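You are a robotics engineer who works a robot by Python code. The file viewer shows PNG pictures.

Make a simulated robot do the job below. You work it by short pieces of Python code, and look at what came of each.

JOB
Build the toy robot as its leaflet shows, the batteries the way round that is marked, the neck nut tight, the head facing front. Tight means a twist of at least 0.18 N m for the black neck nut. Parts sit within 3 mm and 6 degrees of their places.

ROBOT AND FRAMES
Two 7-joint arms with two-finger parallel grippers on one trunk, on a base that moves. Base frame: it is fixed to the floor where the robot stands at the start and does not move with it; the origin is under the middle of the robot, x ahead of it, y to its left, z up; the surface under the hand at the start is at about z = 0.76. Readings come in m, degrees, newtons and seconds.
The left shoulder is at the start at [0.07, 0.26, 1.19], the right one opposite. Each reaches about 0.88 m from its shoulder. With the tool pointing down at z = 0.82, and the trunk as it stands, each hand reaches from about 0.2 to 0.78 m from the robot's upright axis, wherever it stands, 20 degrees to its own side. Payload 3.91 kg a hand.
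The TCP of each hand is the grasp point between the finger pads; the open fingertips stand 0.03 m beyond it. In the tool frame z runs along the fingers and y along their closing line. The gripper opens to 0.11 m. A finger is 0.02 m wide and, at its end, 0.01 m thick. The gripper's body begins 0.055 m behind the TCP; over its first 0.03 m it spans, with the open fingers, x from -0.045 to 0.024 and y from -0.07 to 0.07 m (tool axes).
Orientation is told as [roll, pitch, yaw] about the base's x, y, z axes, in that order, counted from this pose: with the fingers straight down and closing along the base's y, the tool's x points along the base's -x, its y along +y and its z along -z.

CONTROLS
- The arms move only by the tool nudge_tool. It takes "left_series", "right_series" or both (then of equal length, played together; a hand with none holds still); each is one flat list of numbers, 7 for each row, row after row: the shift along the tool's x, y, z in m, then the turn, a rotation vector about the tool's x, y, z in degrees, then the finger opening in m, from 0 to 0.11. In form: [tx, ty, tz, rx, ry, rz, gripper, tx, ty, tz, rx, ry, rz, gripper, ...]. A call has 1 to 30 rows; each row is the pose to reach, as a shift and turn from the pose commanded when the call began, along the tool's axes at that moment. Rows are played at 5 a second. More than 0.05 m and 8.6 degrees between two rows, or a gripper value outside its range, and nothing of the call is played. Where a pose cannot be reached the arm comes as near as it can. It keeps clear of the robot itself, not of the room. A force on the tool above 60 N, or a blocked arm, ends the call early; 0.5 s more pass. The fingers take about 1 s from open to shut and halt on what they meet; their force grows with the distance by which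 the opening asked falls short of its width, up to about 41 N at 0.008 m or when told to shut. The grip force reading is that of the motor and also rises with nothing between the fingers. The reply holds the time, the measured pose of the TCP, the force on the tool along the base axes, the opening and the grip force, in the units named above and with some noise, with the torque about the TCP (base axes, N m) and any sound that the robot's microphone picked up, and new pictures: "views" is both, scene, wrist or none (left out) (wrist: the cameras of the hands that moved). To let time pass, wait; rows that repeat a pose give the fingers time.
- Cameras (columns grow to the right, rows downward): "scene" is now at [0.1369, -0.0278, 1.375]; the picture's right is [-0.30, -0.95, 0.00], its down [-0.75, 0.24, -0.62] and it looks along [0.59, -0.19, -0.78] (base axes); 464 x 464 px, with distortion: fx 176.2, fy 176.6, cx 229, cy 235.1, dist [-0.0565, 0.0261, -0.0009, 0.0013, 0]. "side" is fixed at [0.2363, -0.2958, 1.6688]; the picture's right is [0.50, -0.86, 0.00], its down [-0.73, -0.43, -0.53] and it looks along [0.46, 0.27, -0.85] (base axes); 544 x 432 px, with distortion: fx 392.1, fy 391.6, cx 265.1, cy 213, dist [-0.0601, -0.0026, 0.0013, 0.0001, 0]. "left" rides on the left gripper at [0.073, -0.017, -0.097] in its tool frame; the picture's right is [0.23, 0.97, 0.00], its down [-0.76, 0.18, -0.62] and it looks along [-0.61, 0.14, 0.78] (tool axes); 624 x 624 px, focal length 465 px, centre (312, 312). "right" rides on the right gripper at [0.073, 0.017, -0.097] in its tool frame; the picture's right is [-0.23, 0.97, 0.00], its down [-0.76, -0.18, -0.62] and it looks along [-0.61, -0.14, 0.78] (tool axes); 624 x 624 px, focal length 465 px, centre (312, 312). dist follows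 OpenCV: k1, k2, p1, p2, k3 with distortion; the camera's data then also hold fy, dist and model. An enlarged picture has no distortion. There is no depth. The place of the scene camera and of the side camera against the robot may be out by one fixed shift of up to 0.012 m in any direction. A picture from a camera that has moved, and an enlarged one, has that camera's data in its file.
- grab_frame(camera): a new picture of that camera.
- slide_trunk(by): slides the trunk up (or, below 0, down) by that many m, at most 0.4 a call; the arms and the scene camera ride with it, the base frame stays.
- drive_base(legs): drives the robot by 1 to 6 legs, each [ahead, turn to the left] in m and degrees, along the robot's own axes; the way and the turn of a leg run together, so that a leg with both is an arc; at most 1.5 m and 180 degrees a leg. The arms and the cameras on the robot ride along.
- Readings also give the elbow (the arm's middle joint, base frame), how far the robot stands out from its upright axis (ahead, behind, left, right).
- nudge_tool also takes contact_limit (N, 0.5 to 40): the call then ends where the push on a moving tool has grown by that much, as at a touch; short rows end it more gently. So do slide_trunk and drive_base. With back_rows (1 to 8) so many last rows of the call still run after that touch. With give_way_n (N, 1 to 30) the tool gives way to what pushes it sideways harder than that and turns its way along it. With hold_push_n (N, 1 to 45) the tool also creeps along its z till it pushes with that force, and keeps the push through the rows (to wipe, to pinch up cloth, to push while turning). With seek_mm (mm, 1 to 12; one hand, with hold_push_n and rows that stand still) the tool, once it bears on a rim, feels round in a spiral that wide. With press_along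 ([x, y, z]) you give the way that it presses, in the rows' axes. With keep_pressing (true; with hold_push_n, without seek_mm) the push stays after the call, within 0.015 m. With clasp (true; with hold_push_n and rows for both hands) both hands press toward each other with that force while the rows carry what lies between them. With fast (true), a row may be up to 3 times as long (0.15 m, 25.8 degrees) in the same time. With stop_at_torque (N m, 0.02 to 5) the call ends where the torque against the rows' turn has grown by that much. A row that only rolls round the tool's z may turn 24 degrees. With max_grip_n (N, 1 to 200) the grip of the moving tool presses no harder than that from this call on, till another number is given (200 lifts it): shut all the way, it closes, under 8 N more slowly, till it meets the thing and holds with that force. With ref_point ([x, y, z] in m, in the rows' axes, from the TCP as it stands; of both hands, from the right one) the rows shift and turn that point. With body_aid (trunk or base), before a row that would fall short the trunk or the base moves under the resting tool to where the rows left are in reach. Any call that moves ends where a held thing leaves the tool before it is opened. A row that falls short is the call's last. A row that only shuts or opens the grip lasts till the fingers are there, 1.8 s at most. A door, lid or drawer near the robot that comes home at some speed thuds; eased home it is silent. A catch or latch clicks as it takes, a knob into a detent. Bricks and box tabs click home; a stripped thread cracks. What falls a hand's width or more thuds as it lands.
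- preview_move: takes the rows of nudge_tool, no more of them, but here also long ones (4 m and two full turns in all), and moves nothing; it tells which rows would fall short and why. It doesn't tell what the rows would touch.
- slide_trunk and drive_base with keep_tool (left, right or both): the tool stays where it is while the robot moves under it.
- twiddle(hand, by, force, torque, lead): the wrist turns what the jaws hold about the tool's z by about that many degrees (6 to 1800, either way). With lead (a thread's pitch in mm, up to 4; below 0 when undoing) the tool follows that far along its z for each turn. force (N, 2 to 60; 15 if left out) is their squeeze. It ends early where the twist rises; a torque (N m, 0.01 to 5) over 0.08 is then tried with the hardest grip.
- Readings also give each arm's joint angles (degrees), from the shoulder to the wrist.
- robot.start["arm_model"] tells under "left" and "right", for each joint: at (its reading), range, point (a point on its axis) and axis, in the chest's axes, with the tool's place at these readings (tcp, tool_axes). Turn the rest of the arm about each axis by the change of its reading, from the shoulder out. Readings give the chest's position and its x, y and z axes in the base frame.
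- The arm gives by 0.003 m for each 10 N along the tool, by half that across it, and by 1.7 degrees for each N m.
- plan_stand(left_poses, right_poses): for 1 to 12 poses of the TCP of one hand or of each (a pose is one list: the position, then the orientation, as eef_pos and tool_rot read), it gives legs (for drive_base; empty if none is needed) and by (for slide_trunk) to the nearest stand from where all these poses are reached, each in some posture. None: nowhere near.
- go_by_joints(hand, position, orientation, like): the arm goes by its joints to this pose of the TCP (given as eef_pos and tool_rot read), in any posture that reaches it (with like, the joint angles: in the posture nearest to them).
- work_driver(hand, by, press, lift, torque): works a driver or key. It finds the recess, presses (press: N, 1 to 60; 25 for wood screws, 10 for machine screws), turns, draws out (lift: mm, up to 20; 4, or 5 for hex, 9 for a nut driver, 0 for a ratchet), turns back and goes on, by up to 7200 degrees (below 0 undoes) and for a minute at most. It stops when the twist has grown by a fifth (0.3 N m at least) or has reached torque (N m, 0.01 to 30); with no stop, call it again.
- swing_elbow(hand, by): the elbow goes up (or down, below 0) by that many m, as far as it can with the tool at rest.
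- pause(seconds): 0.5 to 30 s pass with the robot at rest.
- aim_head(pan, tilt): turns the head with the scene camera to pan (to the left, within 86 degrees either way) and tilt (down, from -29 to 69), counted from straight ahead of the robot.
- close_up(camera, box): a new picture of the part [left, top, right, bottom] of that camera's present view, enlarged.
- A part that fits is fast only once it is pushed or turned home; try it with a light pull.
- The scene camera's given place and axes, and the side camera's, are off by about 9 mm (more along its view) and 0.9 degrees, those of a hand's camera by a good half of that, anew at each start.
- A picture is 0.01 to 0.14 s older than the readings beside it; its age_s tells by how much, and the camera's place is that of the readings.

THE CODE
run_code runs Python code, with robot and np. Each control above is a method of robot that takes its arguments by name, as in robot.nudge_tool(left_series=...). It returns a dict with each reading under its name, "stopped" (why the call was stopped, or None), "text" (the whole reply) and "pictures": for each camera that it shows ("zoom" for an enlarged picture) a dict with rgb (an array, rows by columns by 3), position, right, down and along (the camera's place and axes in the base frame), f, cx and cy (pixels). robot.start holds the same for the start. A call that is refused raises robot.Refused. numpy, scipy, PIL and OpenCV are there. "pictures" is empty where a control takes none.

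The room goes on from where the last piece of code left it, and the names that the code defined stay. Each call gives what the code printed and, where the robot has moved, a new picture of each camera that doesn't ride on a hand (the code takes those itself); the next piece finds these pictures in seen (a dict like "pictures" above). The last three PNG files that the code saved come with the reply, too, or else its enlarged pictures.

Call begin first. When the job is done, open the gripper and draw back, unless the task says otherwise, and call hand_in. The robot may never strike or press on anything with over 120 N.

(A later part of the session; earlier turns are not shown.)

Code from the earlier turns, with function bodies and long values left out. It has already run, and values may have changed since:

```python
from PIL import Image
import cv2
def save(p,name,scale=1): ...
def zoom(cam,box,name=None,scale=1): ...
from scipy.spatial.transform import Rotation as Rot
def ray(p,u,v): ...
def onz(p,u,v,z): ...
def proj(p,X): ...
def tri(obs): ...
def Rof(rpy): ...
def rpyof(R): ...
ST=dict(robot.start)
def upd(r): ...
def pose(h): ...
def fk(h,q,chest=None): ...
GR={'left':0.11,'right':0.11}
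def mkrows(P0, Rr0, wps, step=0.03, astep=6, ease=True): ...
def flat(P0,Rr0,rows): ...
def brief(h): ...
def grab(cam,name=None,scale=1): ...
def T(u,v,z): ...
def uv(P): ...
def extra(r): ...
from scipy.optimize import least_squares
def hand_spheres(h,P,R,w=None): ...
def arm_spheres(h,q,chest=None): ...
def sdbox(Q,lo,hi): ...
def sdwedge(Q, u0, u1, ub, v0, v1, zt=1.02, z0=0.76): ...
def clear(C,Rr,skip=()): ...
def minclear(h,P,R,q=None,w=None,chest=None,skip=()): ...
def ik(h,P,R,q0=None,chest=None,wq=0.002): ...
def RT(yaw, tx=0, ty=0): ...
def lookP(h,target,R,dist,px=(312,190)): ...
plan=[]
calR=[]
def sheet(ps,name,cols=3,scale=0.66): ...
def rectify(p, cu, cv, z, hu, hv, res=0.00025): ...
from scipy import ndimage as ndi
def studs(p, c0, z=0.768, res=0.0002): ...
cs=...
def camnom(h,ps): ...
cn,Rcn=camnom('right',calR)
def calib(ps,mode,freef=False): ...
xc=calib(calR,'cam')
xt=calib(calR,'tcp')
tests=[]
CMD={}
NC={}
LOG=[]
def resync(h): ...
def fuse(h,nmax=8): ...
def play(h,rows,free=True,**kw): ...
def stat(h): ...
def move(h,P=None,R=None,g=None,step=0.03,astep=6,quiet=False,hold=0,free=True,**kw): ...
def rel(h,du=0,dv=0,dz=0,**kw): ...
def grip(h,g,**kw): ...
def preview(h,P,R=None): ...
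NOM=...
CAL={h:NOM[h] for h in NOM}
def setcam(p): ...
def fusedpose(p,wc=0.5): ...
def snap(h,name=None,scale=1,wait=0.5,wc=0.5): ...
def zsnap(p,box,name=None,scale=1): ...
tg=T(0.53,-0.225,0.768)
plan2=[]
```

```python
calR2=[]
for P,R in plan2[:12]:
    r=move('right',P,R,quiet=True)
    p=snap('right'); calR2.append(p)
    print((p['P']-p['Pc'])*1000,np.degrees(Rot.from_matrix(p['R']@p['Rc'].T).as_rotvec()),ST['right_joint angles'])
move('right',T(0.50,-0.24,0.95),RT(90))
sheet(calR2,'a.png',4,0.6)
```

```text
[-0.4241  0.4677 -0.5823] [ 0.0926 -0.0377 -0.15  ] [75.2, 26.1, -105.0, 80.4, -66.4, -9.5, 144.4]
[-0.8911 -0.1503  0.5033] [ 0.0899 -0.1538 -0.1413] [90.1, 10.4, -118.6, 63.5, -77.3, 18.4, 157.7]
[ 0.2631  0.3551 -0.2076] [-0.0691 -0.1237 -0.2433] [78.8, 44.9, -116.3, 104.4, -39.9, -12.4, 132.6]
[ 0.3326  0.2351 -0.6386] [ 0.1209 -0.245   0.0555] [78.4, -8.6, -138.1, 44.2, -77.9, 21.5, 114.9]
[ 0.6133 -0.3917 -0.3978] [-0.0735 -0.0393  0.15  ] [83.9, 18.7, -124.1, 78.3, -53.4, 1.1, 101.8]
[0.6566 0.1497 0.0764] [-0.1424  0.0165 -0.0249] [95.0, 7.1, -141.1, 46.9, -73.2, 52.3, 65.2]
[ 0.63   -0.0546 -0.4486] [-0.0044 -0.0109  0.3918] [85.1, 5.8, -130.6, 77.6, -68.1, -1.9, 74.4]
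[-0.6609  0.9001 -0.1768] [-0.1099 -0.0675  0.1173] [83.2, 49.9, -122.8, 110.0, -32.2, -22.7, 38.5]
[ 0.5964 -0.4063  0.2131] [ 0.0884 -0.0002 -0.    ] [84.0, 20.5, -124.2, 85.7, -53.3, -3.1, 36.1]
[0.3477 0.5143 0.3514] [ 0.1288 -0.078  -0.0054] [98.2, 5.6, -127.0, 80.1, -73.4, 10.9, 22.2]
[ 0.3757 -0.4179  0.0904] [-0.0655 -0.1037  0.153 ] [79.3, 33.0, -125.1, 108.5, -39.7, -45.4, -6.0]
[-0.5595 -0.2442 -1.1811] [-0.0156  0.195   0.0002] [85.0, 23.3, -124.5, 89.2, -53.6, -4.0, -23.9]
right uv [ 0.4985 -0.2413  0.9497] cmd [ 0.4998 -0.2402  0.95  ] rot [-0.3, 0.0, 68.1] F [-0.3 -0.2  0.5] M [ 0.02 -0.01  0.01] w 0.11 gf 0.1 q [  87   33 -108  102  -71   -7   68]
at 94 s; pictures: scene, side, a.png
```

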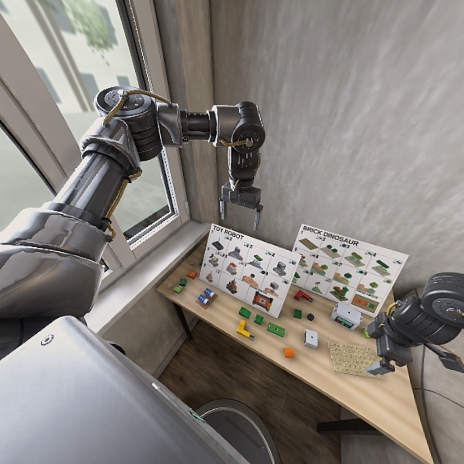

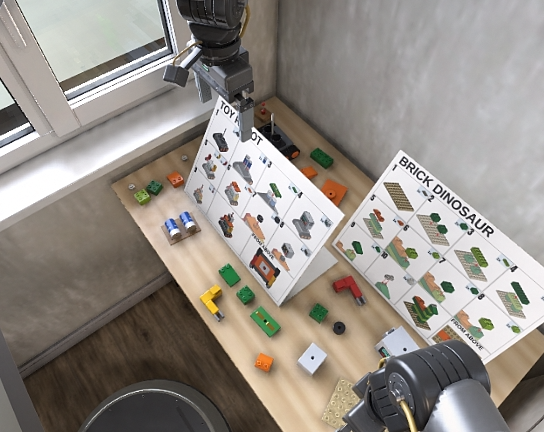

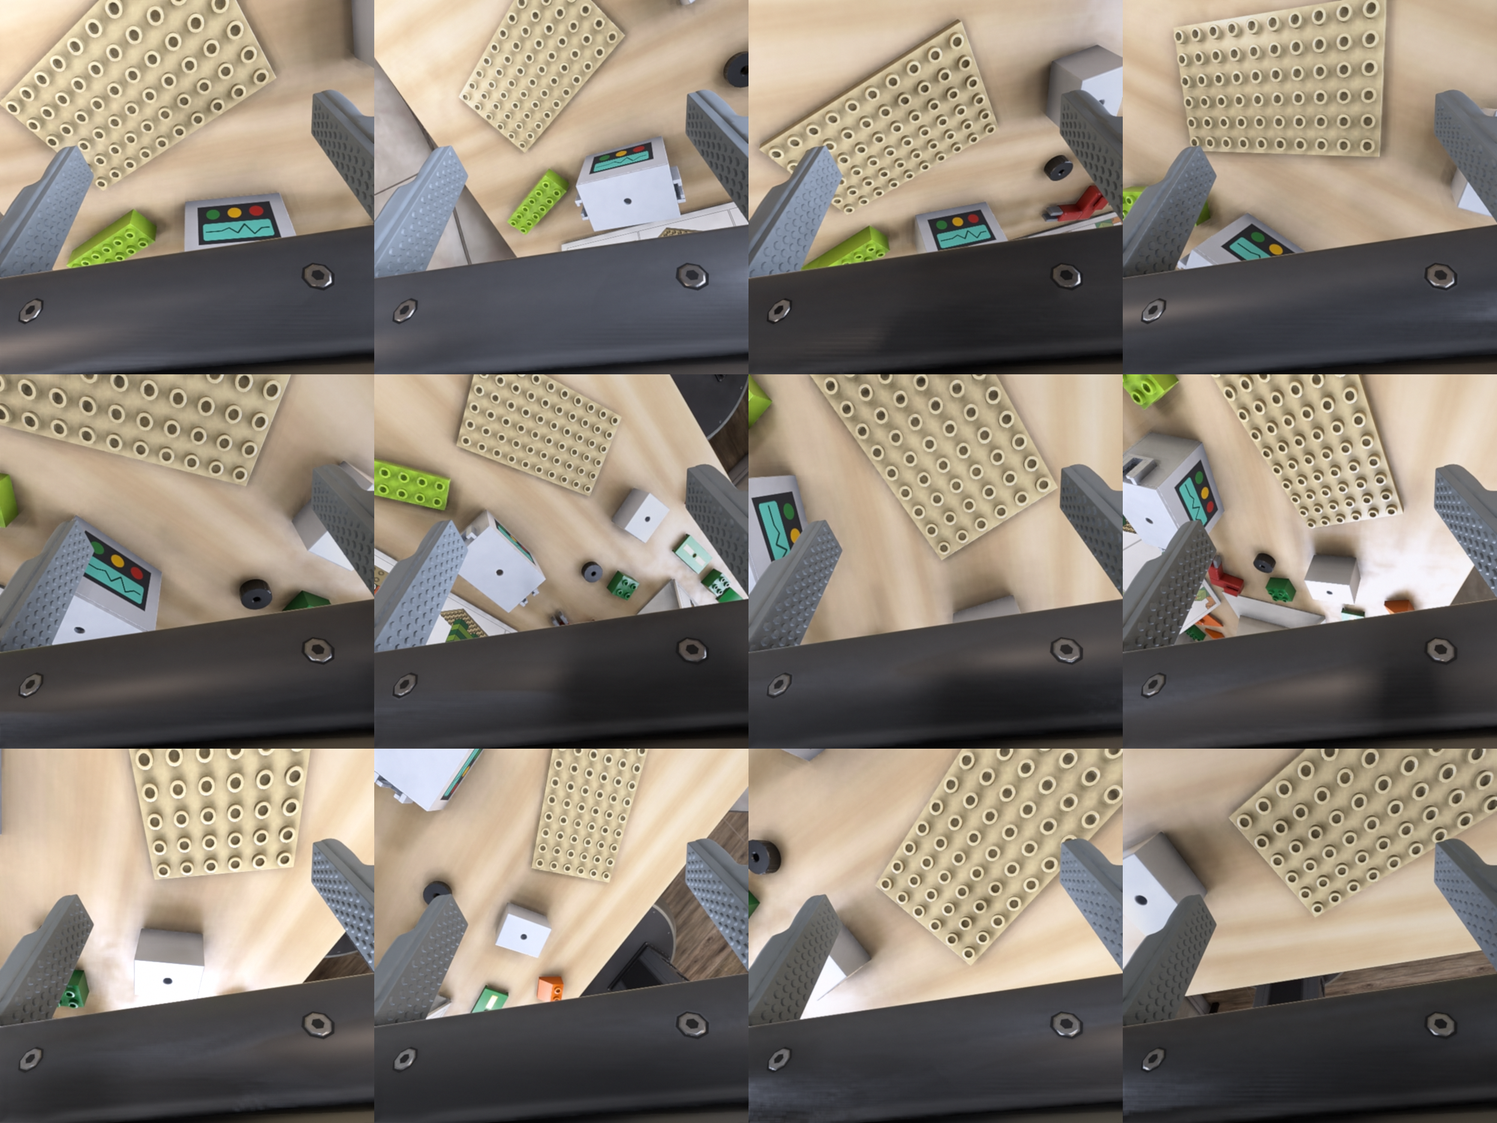

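```python
def studs2(p,pl,res=0.0002,srch=0.005):
    # pl: (corner xyz, angle, pitch)
    c0,ang,pit=pl; z=c0[2]
    im,back=rectify(p,0.51,-0.25,z,0.10,0.13,res)
    g=im.astype(np.float32).mean(2)
    n=int(0.005/res); yy,xx=np.mgrid[-n:n+1,-n:n+1]*res; rr=np.hypot(xx,yy)
    t=np.where(rr<0.0029,-1.,0)+np.where((rr>=0.0029)&(rr<0.0044),0.77,0); t=ndi.gaussian_filter(t,1.5).astype(np.float32)
    m=cv2.matchTemplate(g,t,cv2.TM_CCOEFF_NORMED); out=[]
    Rp=Rot.from_rotvec([0,0,ang]).as_matrix()
    for a in range(10):
        for b in range(6):
            c=uv(c0+Rp@np.array([-b*pit,-a*pit,0]))
            i=int((0.61-c[0])/res)-n; j=int((-0.12-c[1])/res)-n; k=int(srch/res)
            if i-k<1 or j-k<1 or i+k>=m.shape[0]-1 or j+k>=m.shape[1]-1: continue
            w=m[i-k:i+k,j-k:j+k]; di,dj=np.unravel_index(w.argmax(),w.shape); I,J=i-k+di,j-k+dj
            if w.max()<0.72 or (im[I:I+2*n,J:J+2*n].sum(2)==0).any(): continue
            fi=0.5*(m[I-1,J]-m[I+1,J])/(m[I-1,J]-2*m[I,J]+m[I+1,J]); fj=0.5*(m[I,J-1]-m[I,J+1])/(m[I,J-1]-2*m[I,J]+m[I,J+1])
            X=back(J+n+fj,I+n+fi); out.append((a,b,*proj(p,X)[0]))
    return np.array(out)
for p in calR:
    p['rawP']=np.array(p['position']); p['rawR']=np.array([p['right'],p['down'],p['along']]).T; p['Pc'],p['Rc']=p['P'],p['R']; fusedpose(p,0.0); p['sig']=1.4
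CAL['right']=(NOM['right'][0]+Rcn@((xc[:3]+xt[:3])/2),Rcn@Rot.from_rotvec((xc[3:6]+xt[3:6])/2).as_matrix())
PL=(T(0.5364,-0.182,0.7697),0.003,0.0161)
allR=calR+calR2
for p in allR: setcam(p); p['studs']=studs2(p,PL); print(len(p['studs']),end=' ')
def calib2(ps,pitch=None,freef=False,plate=None):
    h=ps[0]['h']; cn,Rn=NOM[h]; n=len(ps)
    def res(x,split=False):
        o=[];Rp=Rot.from_rotvec([0,0,x[9]]).as_matrix(); pit=x[10] if pitch is None else pitch
        cc=cn+x[:3]; Rcc=Rn@Rot.from_rotvec(x[3:6]).as_matrix(); e=x[13:].reshape(n,6)
        for p,ei in zip(ps,e):
            P=p['Pf']+ei[:3]; R=Rot.from_rotvec(ei[3:]).as_matrix()@p['Rf']
            s=p['studs'];X=x[6:9]+(np.c_[s[:,1]*-pit,s[:,0]*-pit,0*s[:,0]])@Rp.T
            q=(X-P-R@cc)@(R@Rcc); f=p['f']*(1+x[11]*freef); xy=q[:,:2]/q[:,2:]
            xy=xy*(1+x[12]*freef*(xy**2).sum(1,keepdims=True))
            o.append(312+f*xy-s[:,2:])
        if split: return o
        sg=np.array([p.get('sig',1) for p in ps])[:,None]
        pr=[(e[:,:3]/0.0004/sg).ravel(),(e[:,3:]/np.radians(0.1)/sg).ravel(),x[11:13]/0.1]
        if plate is not None: pr.append((x[6:9]-plate[0])/0.0005)
        return np.concatenate([a.ravel()/0.3 for a in o]+pr)
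    x0=np.r_[np.zeros(6),PL[0],0,0.016,0,0,np.zeros(6*n)]
    s=least_squares(res,x0,x_scale=1e-3,loss='soft_l1',f_scale=2); x=s.x
    sd_=np.sqrt(np.diag(np.linalg.pinv(s.jac.T@s.jac)))
    print('\ndc',x[:3]*1000,'dr',np.degrees(x[3:6]),'plate',uv(x[6:9]),np.degrees(x[9]),'pitch',x[10]*1000,'f,k',x[11:13],'cost',s.cost)
    print('sd',sd_[:3]*1000,np.degrees(sd_[3:6]),sd_[6:9]*1000,sd_[10]*1000)
    e=x[13:].reshape(n,6); print('pose err rms',e[:,:3].std(0)*1000,np.degrees(e[:,3:].std(0)),'px',np.concatenate(res(x,True)).std(0))
    return x
x1=calib2(allR); x2=calib2(allR,0.016); x3=calib2(allR,0.016,True)
```

```text
55 51 52 48 12 27 24 43 15 51 54 54 59 24 54 41 48 24 45 45 41 
dc [-8.4687 -2.2066  6.8384] dr [-0.2657 -0.6831 -0.1041] plate [ 0.5365 -0.182   0.7709] 0.4935256346804851 pitch 16.03562940975549 f,k [ 0. -0.] cost 44.4800466101738
sd [0.2502 0.1996 0.6241] [0.0402 0.067  0.093 ] [0.1473 0.1492 0.4394] 0.03043597973015107
pose err rms [0.2756 0.341  0.2323] [0.0261 0.0384 0.0364] px [0.0548 0.0573]

dc [-8.6533 -2.2436  7.3586] dr [-0.264  -0.6834 -0.104 ] plate [ 0.5365 -0.1821  0.7709] 0.49307617239348217 pitch 59.411250931374795 f,k [ 0. -0.] cost 45.157154306738
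sd [0.1923 0.1963 0.4381] [0.0402 0.067  0.093 ] [0.145  0.1405 0.4395] 8.233972197487262e-07
pose err rms [0.2769 0.3254 0.2645] [0.0266 0.0394 0.0364] px [0.0549 0.0574]
code19:45: RuntimeWarning: invalid value encountered in sqrt
  sd_=np.sqrt(np.diag(np.linalg.pinv(s.jac.T@s.jac)))

dc [-8.6163 -2.2272  7.2637] dr [-0.2572 -0.6847 -0.1057] plate [ 0.5365 -0.1821  0.7709] 0.4944655048956151 pitch 152.36066039441533 f,k [0.0004 0.0003] cost 45.08140139892094
sd [0.2314 0.2094 0.5133] [0.044  0.0678 0.0932] [0.1458 0.1408 0.4394] nan
pose err rms [0.2764 0.3268 0.2571] [0.0263 0.0394 0.0374] px [0.0549 0.0574]
at 94 s; pictures: none, as the robot has not moved
```

```python
def setcal(h,x): CAL[h]=(NOM[h][0]+x[:3],NOM[h][1]@Rot.from_rotvec(x[3:6]).as_matrix())
setcal('right',x2); PL=(x2[6:9].copy(),x2[9],0.016)
for p in allR: setcam(p)
move('right',T(0.40,-0.30,1.05),RT(40))
r=upd(robot.drive_base(legs=[[0,-35]])); print(r['stopped'],ST['robot x, y, heading'])
resync('left');resync('right')
print(stat('left'));print(stat('right'))
tg=T(0.53,-0.225,0.768)
plan3=[]
for yaw,tx,ty,dist,px in [(-40,0,0,0.33,(312,150)),(-20,0,0,0.20,(312,150)),(-25,-10,10,0.30,(312,100)),(-40,15,-10,0.24,(312,230)),(-60,-15,25,0.22,(312,200)),(-80,0,0,0.19,(312,100)),(-90,20,10,0.35,(312,150)),(-120,0,20,0.21,(312,200)),(-130,-20,-10,0.26,(312,200)),(-150,0,0,0.19,(312,120)),(-170,15,10,0.33,(312,150)),(-190,-10,25,0.22,(312,200)),(-210,0,0,0.20,(312,130)),(-140,0,15,0.30,(312,130)),(-100,0,30,0.25,(312,240)),(-60,10,0,0.21,(312,160))]:
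    R=RT(yaw,tx,ty);P=lookP('left',tg,R,dist,px);q,e1,e2=ik('left',P,R)
    print(yaw,uv(P),round(e1,1),round(e2,1),minclear('left',P,R,q),q.round(), 'lowest',round(min(hand_spheres('left',P,R)[0][:,2]),3))
    plan3.append((P,R))
```

```text
right uv [ 0.399  -0.3017  1.0503] cmd [ 0.3999 -0.3002  1.05  ] rot [0.1, -0.3, 17.9] F [-0.2  0.1 -0.1] M [-0.02  0.01 -0.02] w 0.11 gf 0.0 q [ 106   47 -115  132  -73   -1  133]
None [0.0031, -0.0002, -56.7]
left uv [ 0.6211 -0.1232  1.1951] cmd [ 0.6211 -0.1232  1.1951] rot [0.1, 0.1, -56.9] F [ 0.4 -0.   1.2] M [ 0.07 -0.01  0.03] w 0.1098 gf 0.0 q [ 117   26 -112   85  -83   24  145]
right uv [ 0.1556 -0.4752  1.0484] cmd [ 0.1556 -0.4752  1.0484] rot [0.1, -0.2, -17.1] F [-0.8 -0.1  0. ] M [ 0.02 -0.01  0.01] w 0.11 gf 0.0 q [ 106   47 -115  132  -73   -1  133]
-40 [ 0.4988 -0.2081  0.982 ] 0.0 0.0 hand table 0.192 arm toyleaf 0.286 [  93.   13. -112.   91.  -69.    3.  163.] lowest 0.958
-20 [ 0.538  -0.2254  0.8595] 0.0 0.0 hand table 0.069 arm toyleaf 0.225 [  79.    8. -116.   65.  -61.    1.  165.] lowest 0.835
-25 [ 0.5475 -0.2688  0.9559] 0.0 0.0 hand table 0.155 arm dinoleaf 0.31 [  90.  -14. -143.   39.  -67.   44.  156.] lowest 0.921
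-40 [ 0.4979 -0.172   0.8712] 0.0 0.0 hand table 0.066 arm toyleaf 0.173 [  78.   28. -114.   97.  -43.  -16.  148.] lowest 0.832
-60 [ 0.5167 -0.2623  0.8639] 20.1 7.8 hand table 0.06 arm table 0.239 [  76.  -22. -146.   27.  -75.   34.  118.] lowest 0.826
-80 [ 0.5416 -0.2507  0.8552] 0.0 0.0 hand table 0.065 arm table 0.237 [  83.    0. -130.   60.  -51.   12.  111.] lowest 0.831
-90 [ 0.6024 -0.2242  0.9933] 6.0 2.5 hand dinoleaf 0.171 arm dinoleaf 0.25 [  92.   -5. -146.   35.  -67.   62.   78.] lowest 0.949
-120 [ 0.5184 -0.2395  0.8603] 0.0 0.0 hand table 0.07 arm table 0.231 [  83.  -16. -146.   52.  -61.   22.   79.] lowest 0.836
-130 [ 0.5266 -0.1466  0.8873] 0.0 0.0 hand table 0.078 arm toyleaf 0.181 [  88.   28. -131.  106.  -31.  -26.   62.] lowest 0.844
-150 [ 0.5146 -0.2401  0.8533] 0.0 0.0 hand table 0.063 arm table 0.235 [  88.   -2. -142.   71.  -40.   13.   55.] lowest 0.829
-170 [ 0.5359 -0.2737  0.9793] 0.0 0.0 hand table 0.174 arm table 0.352 [  97.  -17. -146.   55.  -63.   36.   27.] lowest 0.94
-190 [ 0.5081 -0.1993  0.8661] 0.0 0.0 hand table 0.066 arm table 0.227 [  92.    1. -146.   99.  -38.  -32.   30.] lowest 0.832
-210 [ 0.5153 -0.2211  0.8619] 0.0 0.0 hand table 0.072 arm table 0.244 [  92.   -1. -146.   77.  -35.   12.   -1.] lowest 0.838
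-140 [ 0.5016 -0.2456  0.9546] 0.0 0.0 hand table 0.164 arm table 0.33 [  99.   -8. -135.   78.  -60.   12.   71.] lowest 0.93
-100 [ 0.5164 -0.2405  0.8959] 8.5 3.3 hand table 0.107 arm table 0.26 [  79.  -22. -146.   32.  -80.   33.   79.] lowest 0.873
-60 [ 0.546  -0.2166  0.8658] 0.0 0.0 hand table 0.066 arm toyleaf 0.209 [  82.   12. -120.   67.  -52.   13.  124.] lowest 0.832
at 99 s; pictures: scene, side
```

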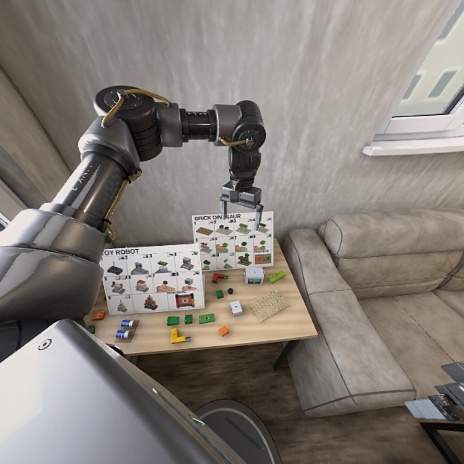

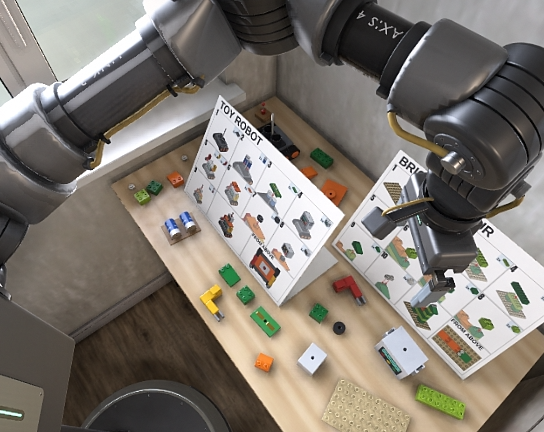

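```python
calL=[]
move('left',T(0.52,-0.18,1.1),RT(-40),quiet=True)
for i,(P,R) in enumerate(plan3):
    if i in(4,6,14): continue
    t=preview('left',P,R)
    if 'every row' not in t: print(i,t); continue
    r=move('left',P,R,quiet=True)
    p=snap('left'); calL.append(p)
    print((p['P']-p['Pc'])*1000,np.degrees(Rot.from_matrix(p['R']@p['Rc'].T).as_rotvec()),ST['left_joint angles'])
move('left',T(0.50,-0.20,1.0),RT(-50))
print(camnom('left',[dict(p,position=p['rawP'],right=p['rawR'][:,0],down=p['rawR'][:,1],along=p['rawR'][:,2]) for p in calL]),NOM['left'])
ims=[rectify(p,0.51,-0.23,0.7709,0.10,0.11,0.0006)[0] for p in calL]
for im in ims: cv2.circle(im,(int((-0.12+0.1821)/0.0006),int((0.61-0.5365)/0.0006)),3,(255,0,0),-1)
sheet(ims,'a.png',4,1)
```

```text
[-0.596   0.9284 -0.411 ] [-0.149  -0.0037 -0.0001] [96.9, 11.9, -117.9, 93.0, -63.1, 5.3, 165.6]
[ 0.4642 -0.1032  0.1766] [0.2061 0.1174 0.2498] [76.6, 8.6, -108.3, 63.6, -66.2, -2.9, 161.5]
[-0.8158  1.1425 -0.456 ] [-0.023   0.1987 -0.0371] [86.1, -15.8, -136.9, 28.8, -77.2, 40.6, 145.3]
[-1.8858 -0.3853 -0.3362] [ 0.1067 -0.0455  0.101 ] [72.4, 29.8, -103.5, 97.1, -50.4, -18.3, 144.8]
[-1.0533  0.1652  0.5651] [-0.0978  0.0207  0.0857] [78.7, 2.3, -117.8, 56.2, -60.1, 5.4, 103.1]
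[-1.2953  0.428  -0.6611] [ 0.0761  0.1701 -0.1028] [78.9, -13.8, -132.9, 45.1, -71.8, 12.3, 69.0]
[-0.3618 -0.139  -0.7143] [-0.1946  0.0057  0.0728] [83.9, 30.4, -124.2, 105.1, -35.6, -27.7, 59.8]
[-1.5489  0.6934 -0.6869] [ 0.0123 -0.0866  0.0625] [82.4, 2.8, -124.9, 67.7, -54.4, 5.4, 44.2]
[ 0.5364 -0.5314 -0.4236] [0.0573 0.0627 0.1103] [92.6, -15.8, -135.0, 46.5, -75.3, 27.7, 16.3]
[ 0.3323  0.0395 -0.6328] [-0.0482  0.1049  0.1656] [82.1, 11.9, -125.3, 97.5, -52.5, -39.1, 18.5]
[-0.8938  0.2136 -0.1311] [-0.1404  0.0173  0.0124] [84.1, 6.3, -125.1, 74.1, -53.9, 3.5, -14.3]
[-0.3308 -0.5809 -0.9355] [ 0.1457 -0.1369 -0.1614] [93.6, -4.5, -122.8, 75.3, -72.6, 5.4, 64.7]
[0.4433 0.3366 0.2084] [0.0743 0.099  0.1626] [75.7, 14.3, -103.6, 63.7, -64.3, 4.1, 115.2]
left uv [ 0.5014 -0.2012  0.9993] cmd [ 0.5002 -0.2002  0.9999] rot [-0.1, 0.1, -71.9] F [ 0.4 -0.6 -0.2] M [0.03 0.   0.  ] w 0.1098 gf 0.1 q [  95   15 -110   94  -71    4  154]
(array([ 0.0728, -0.0174, -0.098 ]), array([[ 0.2277, -0.7611, -0.6073],
       [ 0.9737,  0.1784,  0.1416],
       [ 0.0006, -0.6236,  0.7818]])) (array([ 0.0735, -0.017 , -0.0975]), array([[ 0.2278, -0.7613, -0.6071],
       [ 0.9737,  0.1783,  0.1418],
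       [ 0.0002, -0.6235,  0.7819]]))
at 135 s; pictures: scene, side, a.png
```

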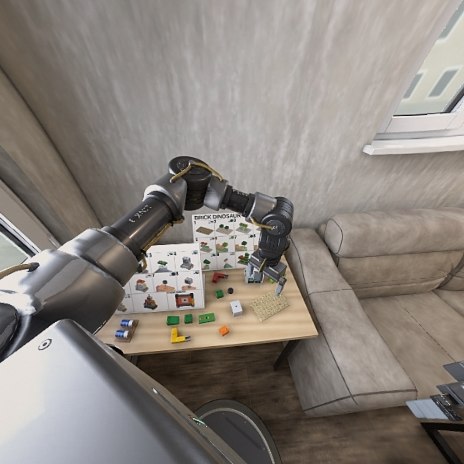

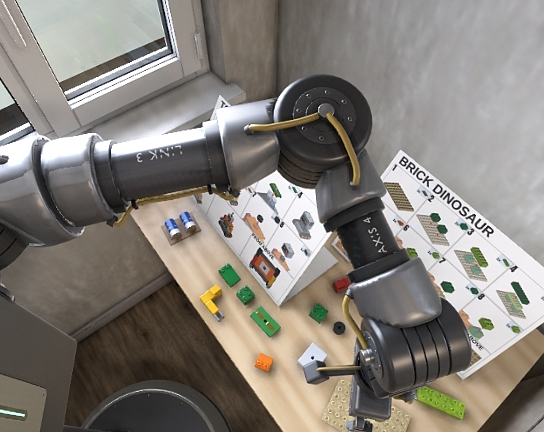

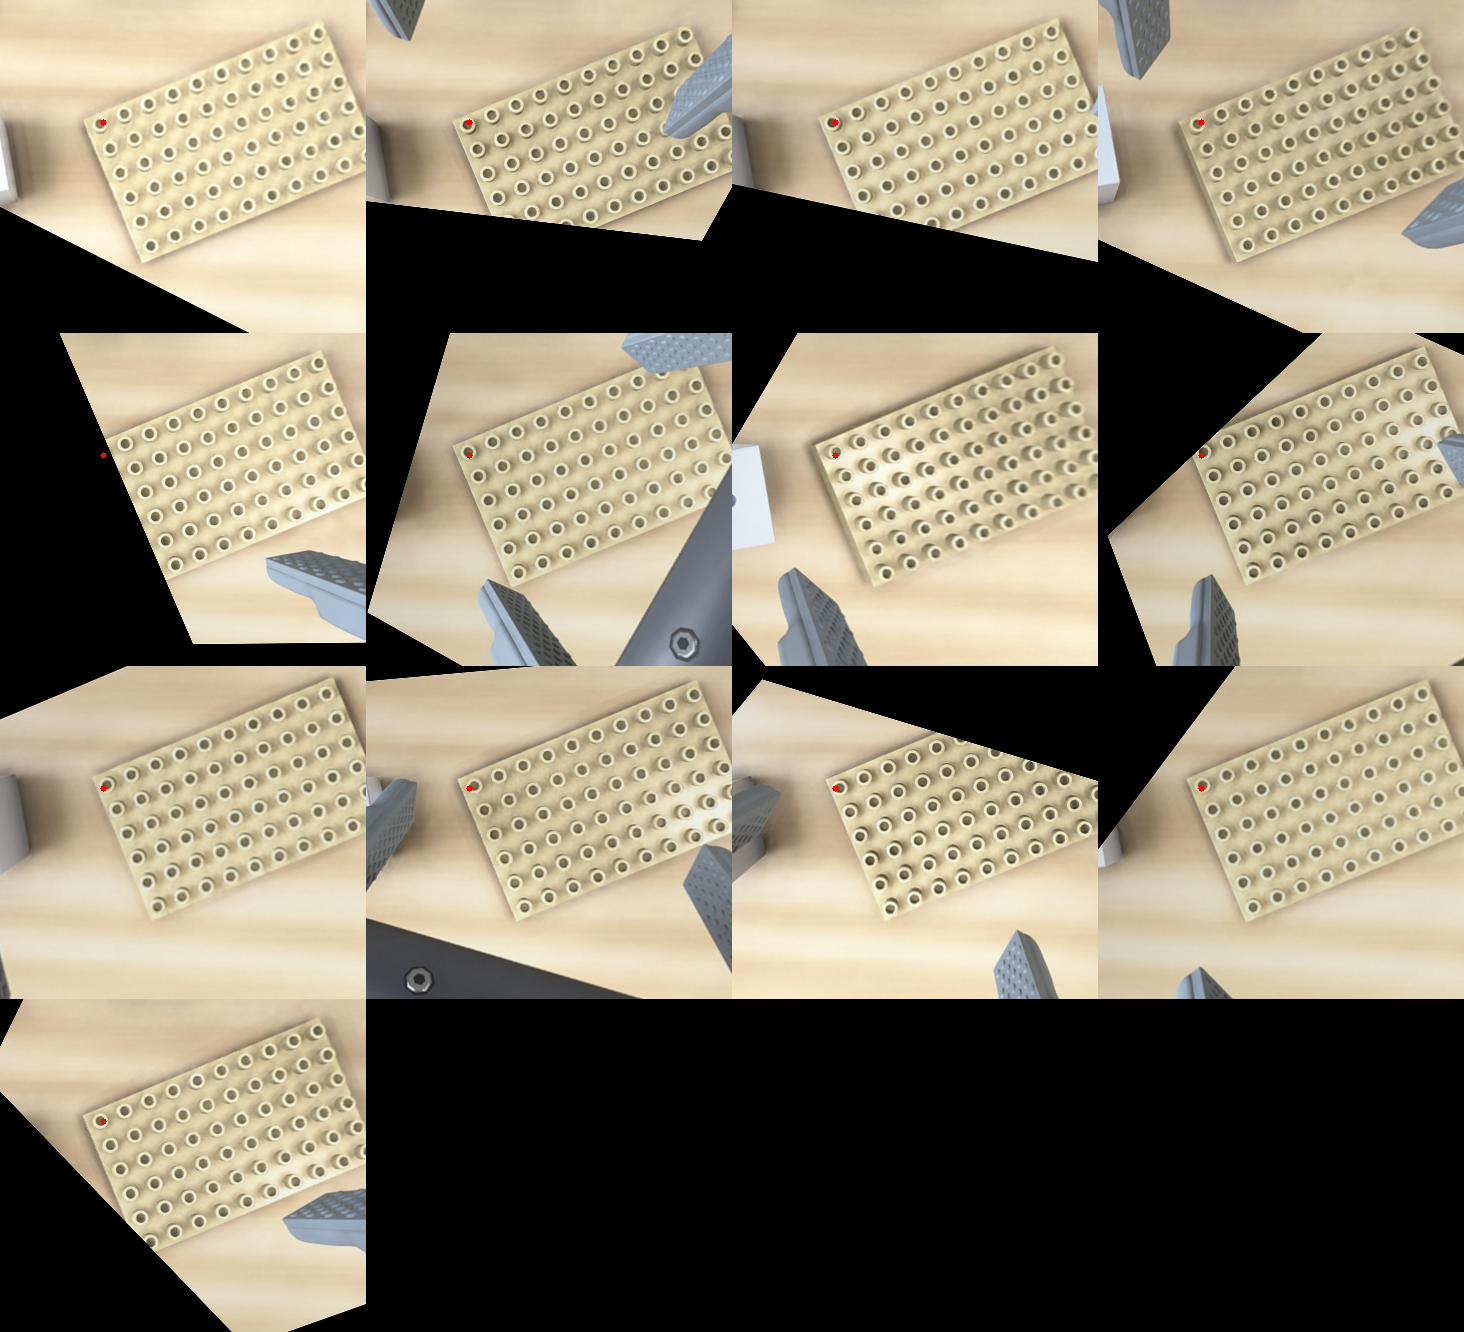

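```python
for p in calL: p['studs']=studs2(p,PL); print(len(p['studs']),end=' ')
y1=calib2(calL,0.016); y2=calib2(calL,0.016,plate=PL)
setcal('left',y2)
for p in calL: setcam(p)
def draw(p,pts=(),lines=(),name=None,scale=2,crop=None,col=(255,0,255)):
    im=np.asarray(p['rgb']).astype(np.uint8); x0=y0=0
    if crop is not None: x0,y0,x1,y1=crop; im=im[y0:y1,x0:x1]
    im=np.ascontiguousarray(np.array(Image.fromarray(im).resize((int(im.shape[1]*scale),int(im.shape[0]*scale)),Image.LANCZOS)))
    f=lambda X:((proj(p,X)-[x0,y0])*scale-0.5)
    for X in pts:
        a=f(X)[0]; cv2.circle(im,(int(a[0]*16),int(a[1]*16)),3*16,col,1,cv2.LINE_AA,4)
    for L in lines:
        a=f(np.array(L)); cv2.polylines(im,[np.round(a*16).astype(np.int32)],False,col,1,cv2.LINE_AA,4)
    if name: save(im,name)
    return im
def fingerlines(p,w=None):
    w=p['w'] if w is None else w; L=[]
    for s in(-1,1):
        L.append([p['Pf']+p['Rf']@np.array(a) for a in [(0.01,s*w/2,-0.03),(0.01,s*w/2,0.03),(-0.01,s*w/2,0.03),(-0.01,s*w/2,-0.03)]])
    return L
draw(calL[0],lines=fingerlines(calL[0]),name='a.png',crop=(0,100,624,480));draw(calR2[0],lines=fingerlines(calR2[0]),name='b.png',crop=(0,100,624,480));
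```

```text
60 51 55 52 54 56 60 56 60 60 44 60 59 
dc [ 0.1754 -1.0909 -2.8359] dr [-0.1819 -0.2154 -0.0809] plate [ 0.5367 -0.1817  0.7713] 0.5383145601352332 pitch -26.575109087884005 f,k [-0.  0.] cost 50.638873090467946
sd [0.1963 0.2417 0.5694] [0.04   0.0867 0.117 ] [0.1646 0.1645 0.562 ] 5.382236536354255e-07
pose err rms [0.2389 0.2987 0.3286] [0.0439 0.0467 0.0415] px [0.0725 0.0643]

dc [ 0.1393 -1.0891 -2.602 ] dr [-0.1831 -0.2134 -0.084 ] plate [ 0.5367 -0.1817  0.7711] 0.541954168078062 pitch 63.309271229085304 f,k [ 0. -0.] cost 51.20956122296458
sd [0.1933 0.2379 0.3986] [0.0399 0.0859 0.1157] [0.1567 0.1544 0.3788] nan
pose err rms [0.2335 0.3083 0.3314] [0.0424 0.047  0.0416] px [0.0725 0.0643]
at 135 s; pictures: a.png, b.png
```

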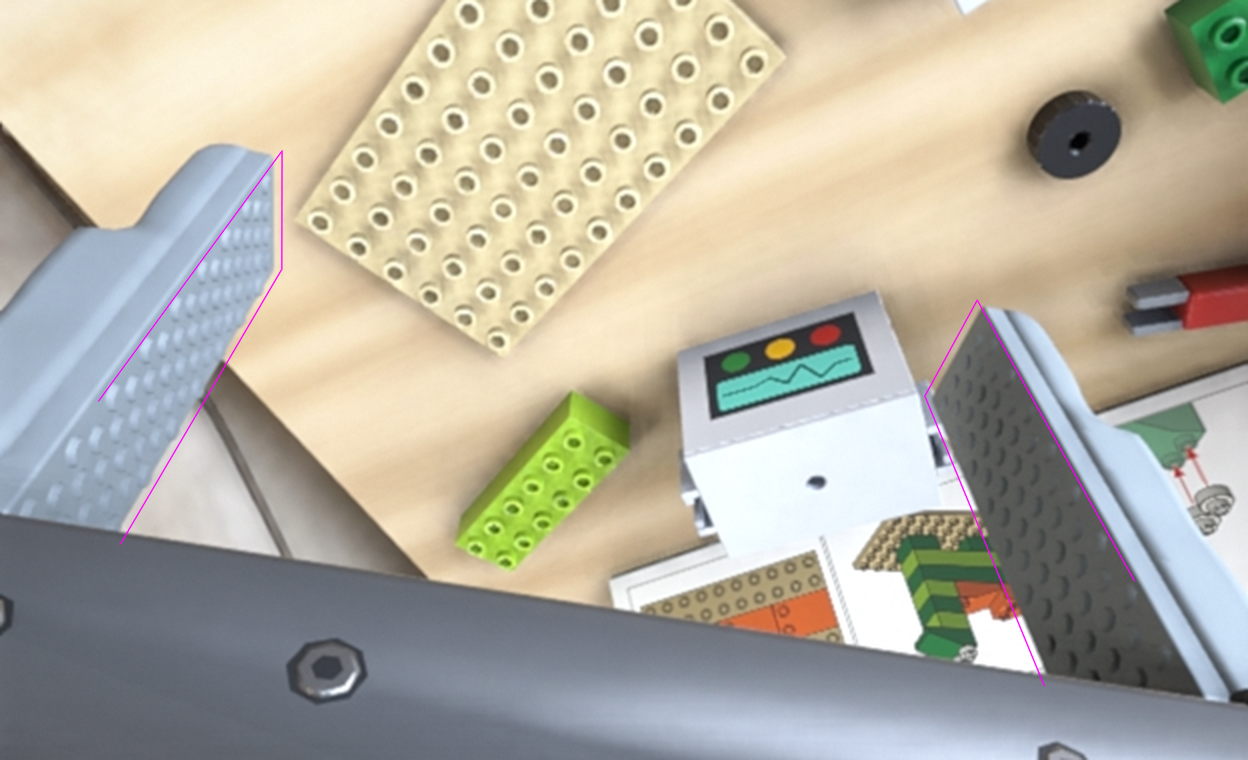

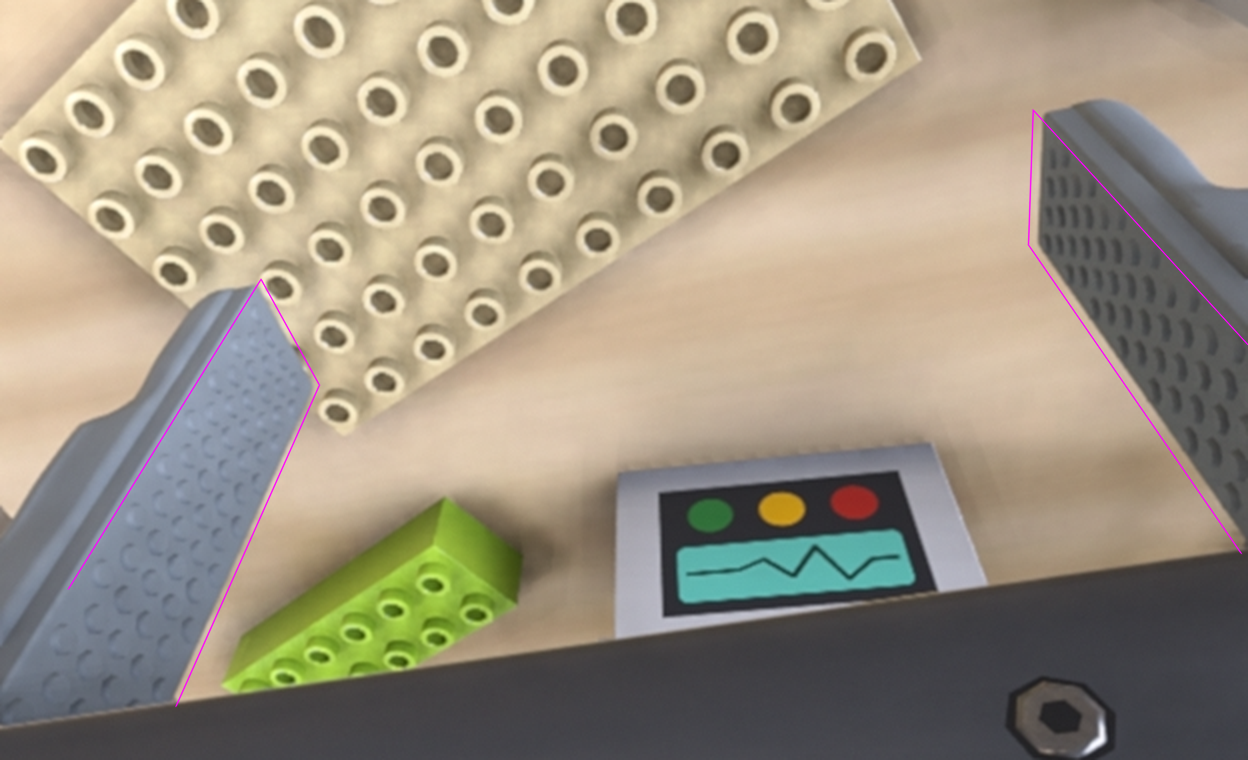

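```python
move('left',T(0.48,-0.14,1.08),RT(-40),quiet=True)
r=upd(robot.drive_base(legs=[[0,35]])); print(r['stopped'],ST['robot x, y, heading'])
resync('left');resync('right')
r=upd(robot.aim_head(pan=0,tilt=50))
def look(h,tg,yaw,tx=0,ty=0,dist=0.22,px=(312,170),name=None,scale=1,minc=0.025,chk=True):
    R=RT(yaw,tx,ty);P=lookP(h,tg,R,dist,px)
    c=clear(*hand_spheres(h,P,R)); t=preview(h,P,R)
    # the way there
    cm=min(min(clear(*hand_spheres(h,a,b)).values()) for a,b,g in mkrows(*CMD[h],[(P,R,0)]))
    if chk and (cm<minc or 'every row' not in t): print('NOT DONE',uv(P),c,cm,t); return None
    move(h,P,R,quiet=True); return snap(h,name,scale)
b1=look('left',T(0.46,0.365,0.78),-30,dist=0.25)
b2=look('left',T(0.46,0.365,0.78),-110,ty=10,dist=0.22)
y1p=look('left',T(0.44,0.13,0.77),-90,ty=10,dist=0.22)
y2p=look('left',T(0.44,0.11,0.77),-20,dist=0.22)
sheet([x for x in(b1,b2,y1p,y2p) if x],'a.png',2,1.2)
print(stat('left'))
```

```text
None [0.0032, -0.0004, -21.8]
left uv [0.4347 0.1123 0.8773] cmd [0.4337 0.1116 0.8773] rot [-0.3, 0.0, -42.0] F [ 0.4  0.1 -0.2] M [ 0.01 -0.02  0.  ] w 0.1098 gf 0.1 q [  75   15 -108  100  -70  -17  154]
at 153 s; pictures: scene, side, a.png
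```

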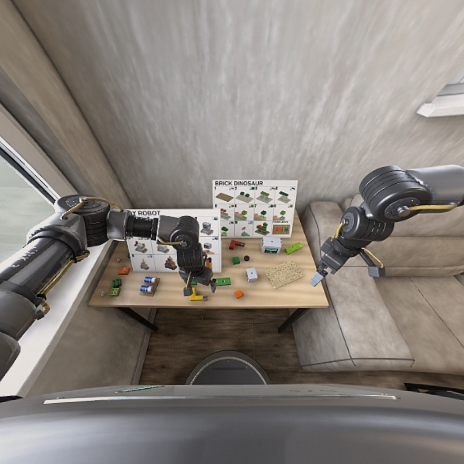

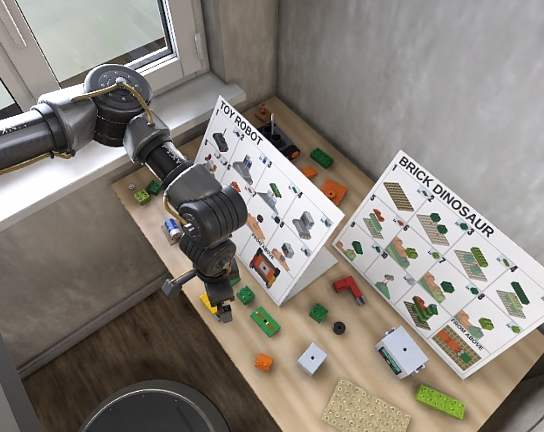

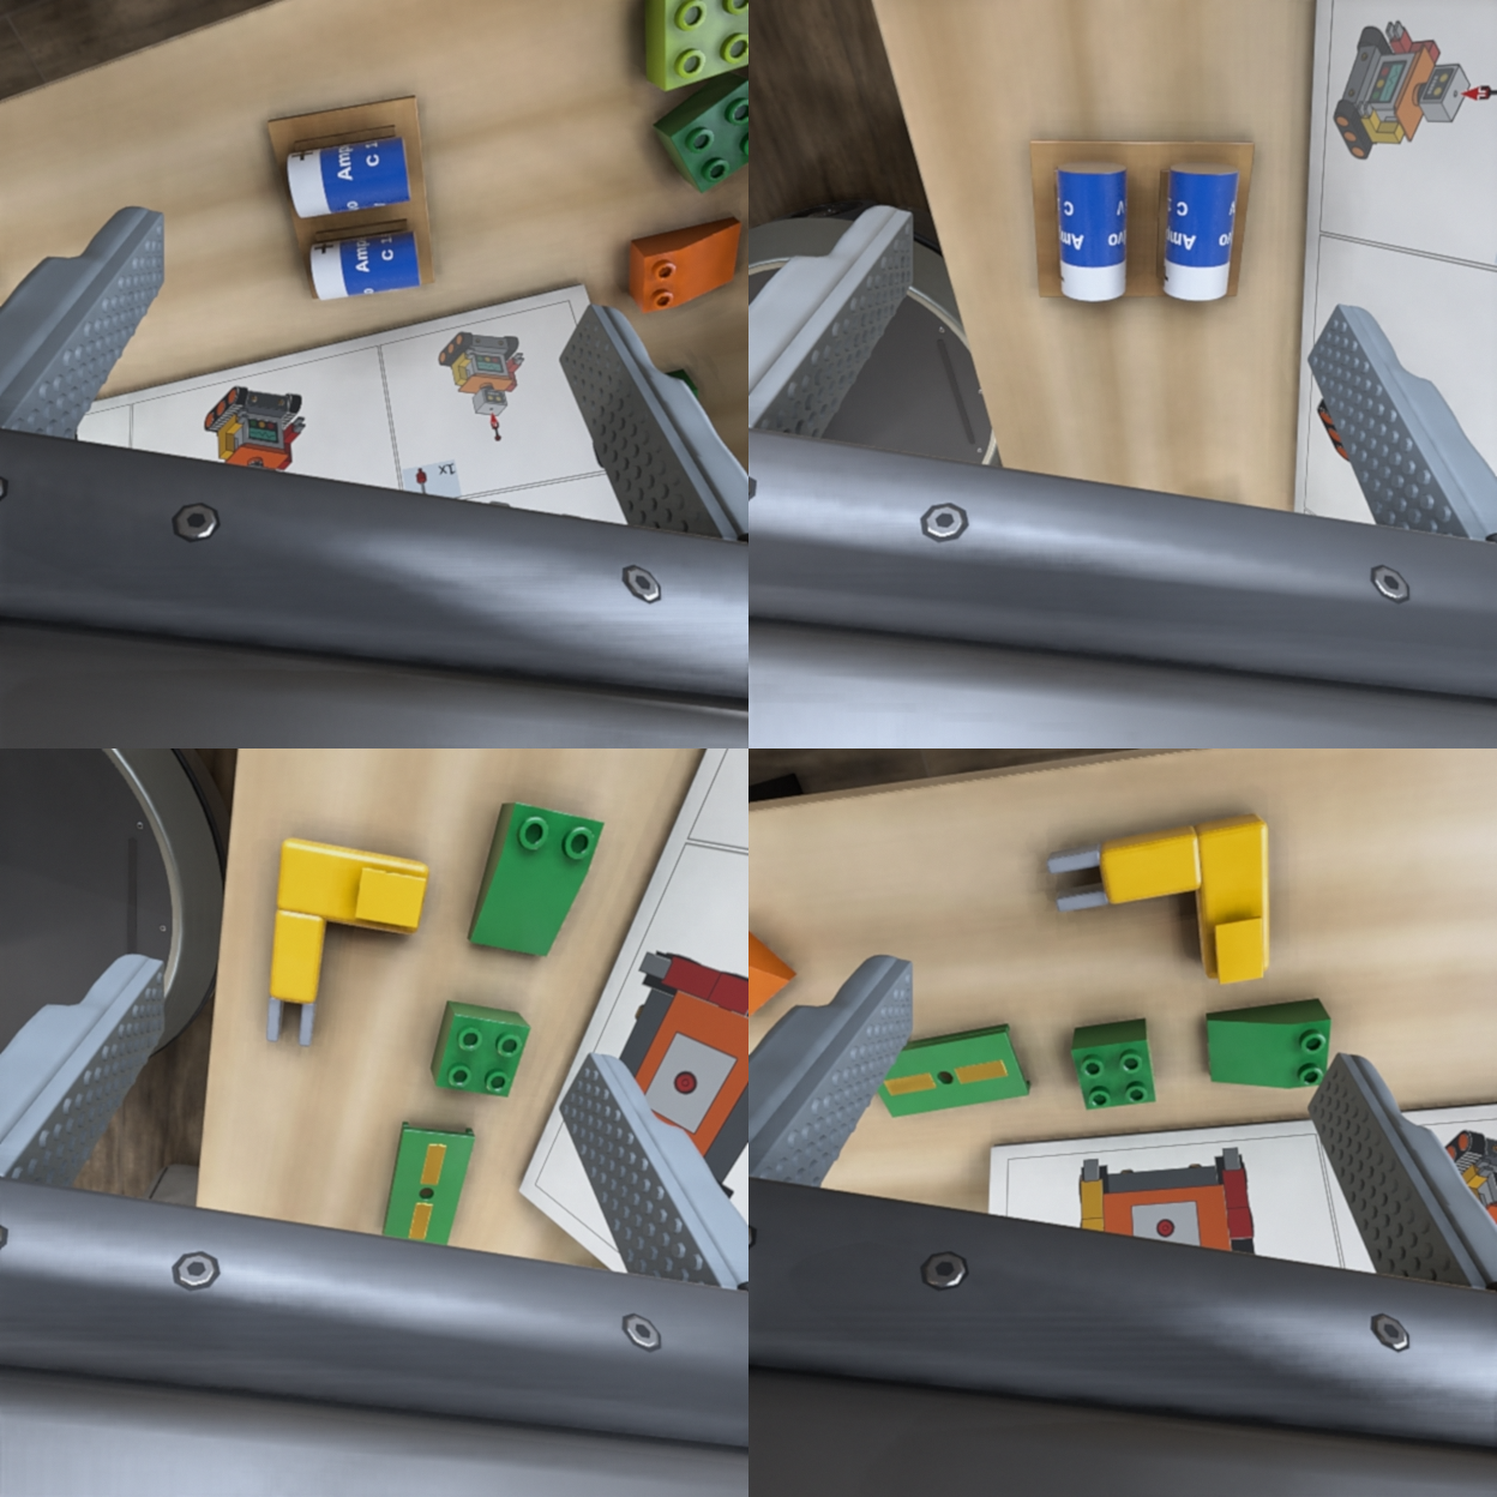

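```python
move('left',T(0.42,0.20,1.14),RT(-30),quiet=True)
move('right',T(0.36,-0.30,1.12),RT(40),quiet=True)
def drive(legs,**kw):
    r=upd(robot.drive_base(legs=legs,**kw)); resync('left');resync('right')
    x,y,hd=ST['robot x, y, heading']; print(r['stopped'],extra(r),'base uv',uv([x,y,0])[:2],'head',hd+22); return r
def trunk(by,**kw):
    r=upd(robot.slide_trunk(by=by,**kw)); resync('left');resync('right'); print(r['stopped'],extra(r),ST['chest position'],ST['trunk travel left (down, up)']); return r
drive([[0.28,0]])
print(stat('left'),ST['left_elbow'],ST['stands out'])
for tg,yaw,tx,ty,dist,px in [(T(0.875,0.44,0.8),0,0,0,0.42,(312,170)),(T(0.875,0.44,0.8),0,0,20,0.42,(312,170)),(T(0.875,0.44,0.8),-40,0,0,0.4,(312,170)),(T(0.875,0.2,0.78),-20,0,0,0.42,(312,170))]:
    R=RT(yaw,tx,ty);P=lookP('left',tg,R,dist,px);q,e1,e2=ik('left',P,R)
    print(yaw,uv(P),round(e1,1),round(e2,1),minclear('left',P,R,q),q.round(),preview('left',P,R))
```

```text
None  base uv [0.2784 0.0005] head 0.10000000000000142
left uv [0.6988 0.2015 1.1389] cmd [0.6988 0.2015 1.1389] rot [0.2, -0.1, -51.8] F [-0.1  0.1  0.4] M [ 0.01  0.03 -0.03] w 0.1098 gf 0.2 q [ 118   30 -112  129  -69   14  157] [0.7666, 0.1499, 1.4798] [0.469, 0.284, 0.495, 0.602]
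0 [0.7959 0.4228 1.093 ] 0.0 0.0 hand toyleaf 0.093 arm wall 0.102 [ 115.   49. -127.   98.  -71.   14.  136.] every row is in reach
0 [0.9009 0.4228 1.1024] 12.2 5.6 hand back -0.011 arm back 0.01 [ 103.   17. -146.   39.  -83.   51.  101.] left hand would fall short: row 7 (row 7: joint 3, 5 at its end (1 is at the shoulder); short by 0.036 m and 4.0 degrees; the last pose is in reach with the trunk moved by 0.05 m; with body_aid the robot looks for a place from which the rows are in reach)
-40 [0.81   0.4742 1.0744] 0.0 0.0 hand toyleaf 0.063 arm wall 0.098 [ 117.   48. -139.   90.  -63.   18.   88.] every row is in reach
-20 [0.7948 0.2109 1.073 ] 0.0 0.0 hand toyleaf 0.065 arm back 0.157 [ 108.   25. -119.  105.  -66.   11.  147.] every row is in reach
at 160 s; pictures: scene, side
```

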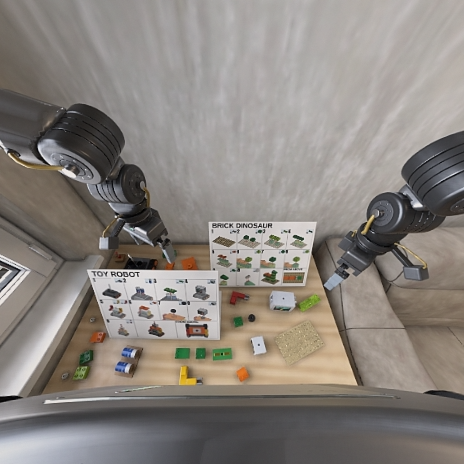

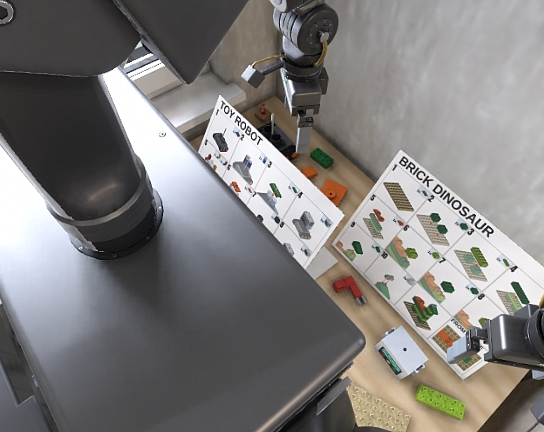

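```python
move('left',T(0.80,0.22,1.09),RT(-10)); f1=snap('left')
move('left',T(0.82,0.30,1.09),RT(40-20,ty=0)) if 'every row' in preview('left',T(0.82,0.30,1.09),RT(20)) else print('skip'); f2=snap('left')
move('left',T(0.82,0.40,1.09),RT(-5)); f3=snap('left'); print(uv(ST['left_elbow']))
sheet([f1,f2,f3],'a.png',2,1.2)
```

```text
left uv [0.7999 0.2206 1.088 ] cmd [0.8    0.2203 1.089 ] rot [0.0, 0.1, -31.9] F [-0.5 -0.3 -0.8] M [ 0.02  0.03 -0.01] w 0.1098 gf 0.0 q [ 109   27 -117  104  -69   12  155]
left uv [0.8202 0.3012 1.0902] cmd [0.8201 0.3004 1.0901] rot [-0.2, 0.1, -1.9] F [0.2 0.2 0. ] M [-0.04  0.02  0.  ] w 0.1098 gf 0.0 q [ 109   36 -118   99  -71   13  171]
left uv [0.82   0.3982 1.0899] cmd [0.82   0.3995 1.09  ] rot [-0.1, 0.3, -27.1] F [-0.6 -1.3 -0.3] M [-0.01  0.03 -0.02] w 0.1098 gf 0.1 q [ 113   44 -126   94  -70   16  131]
[0.618  0.5132 1.4239]
at 166 s; pictures: scene, side, a.png
```

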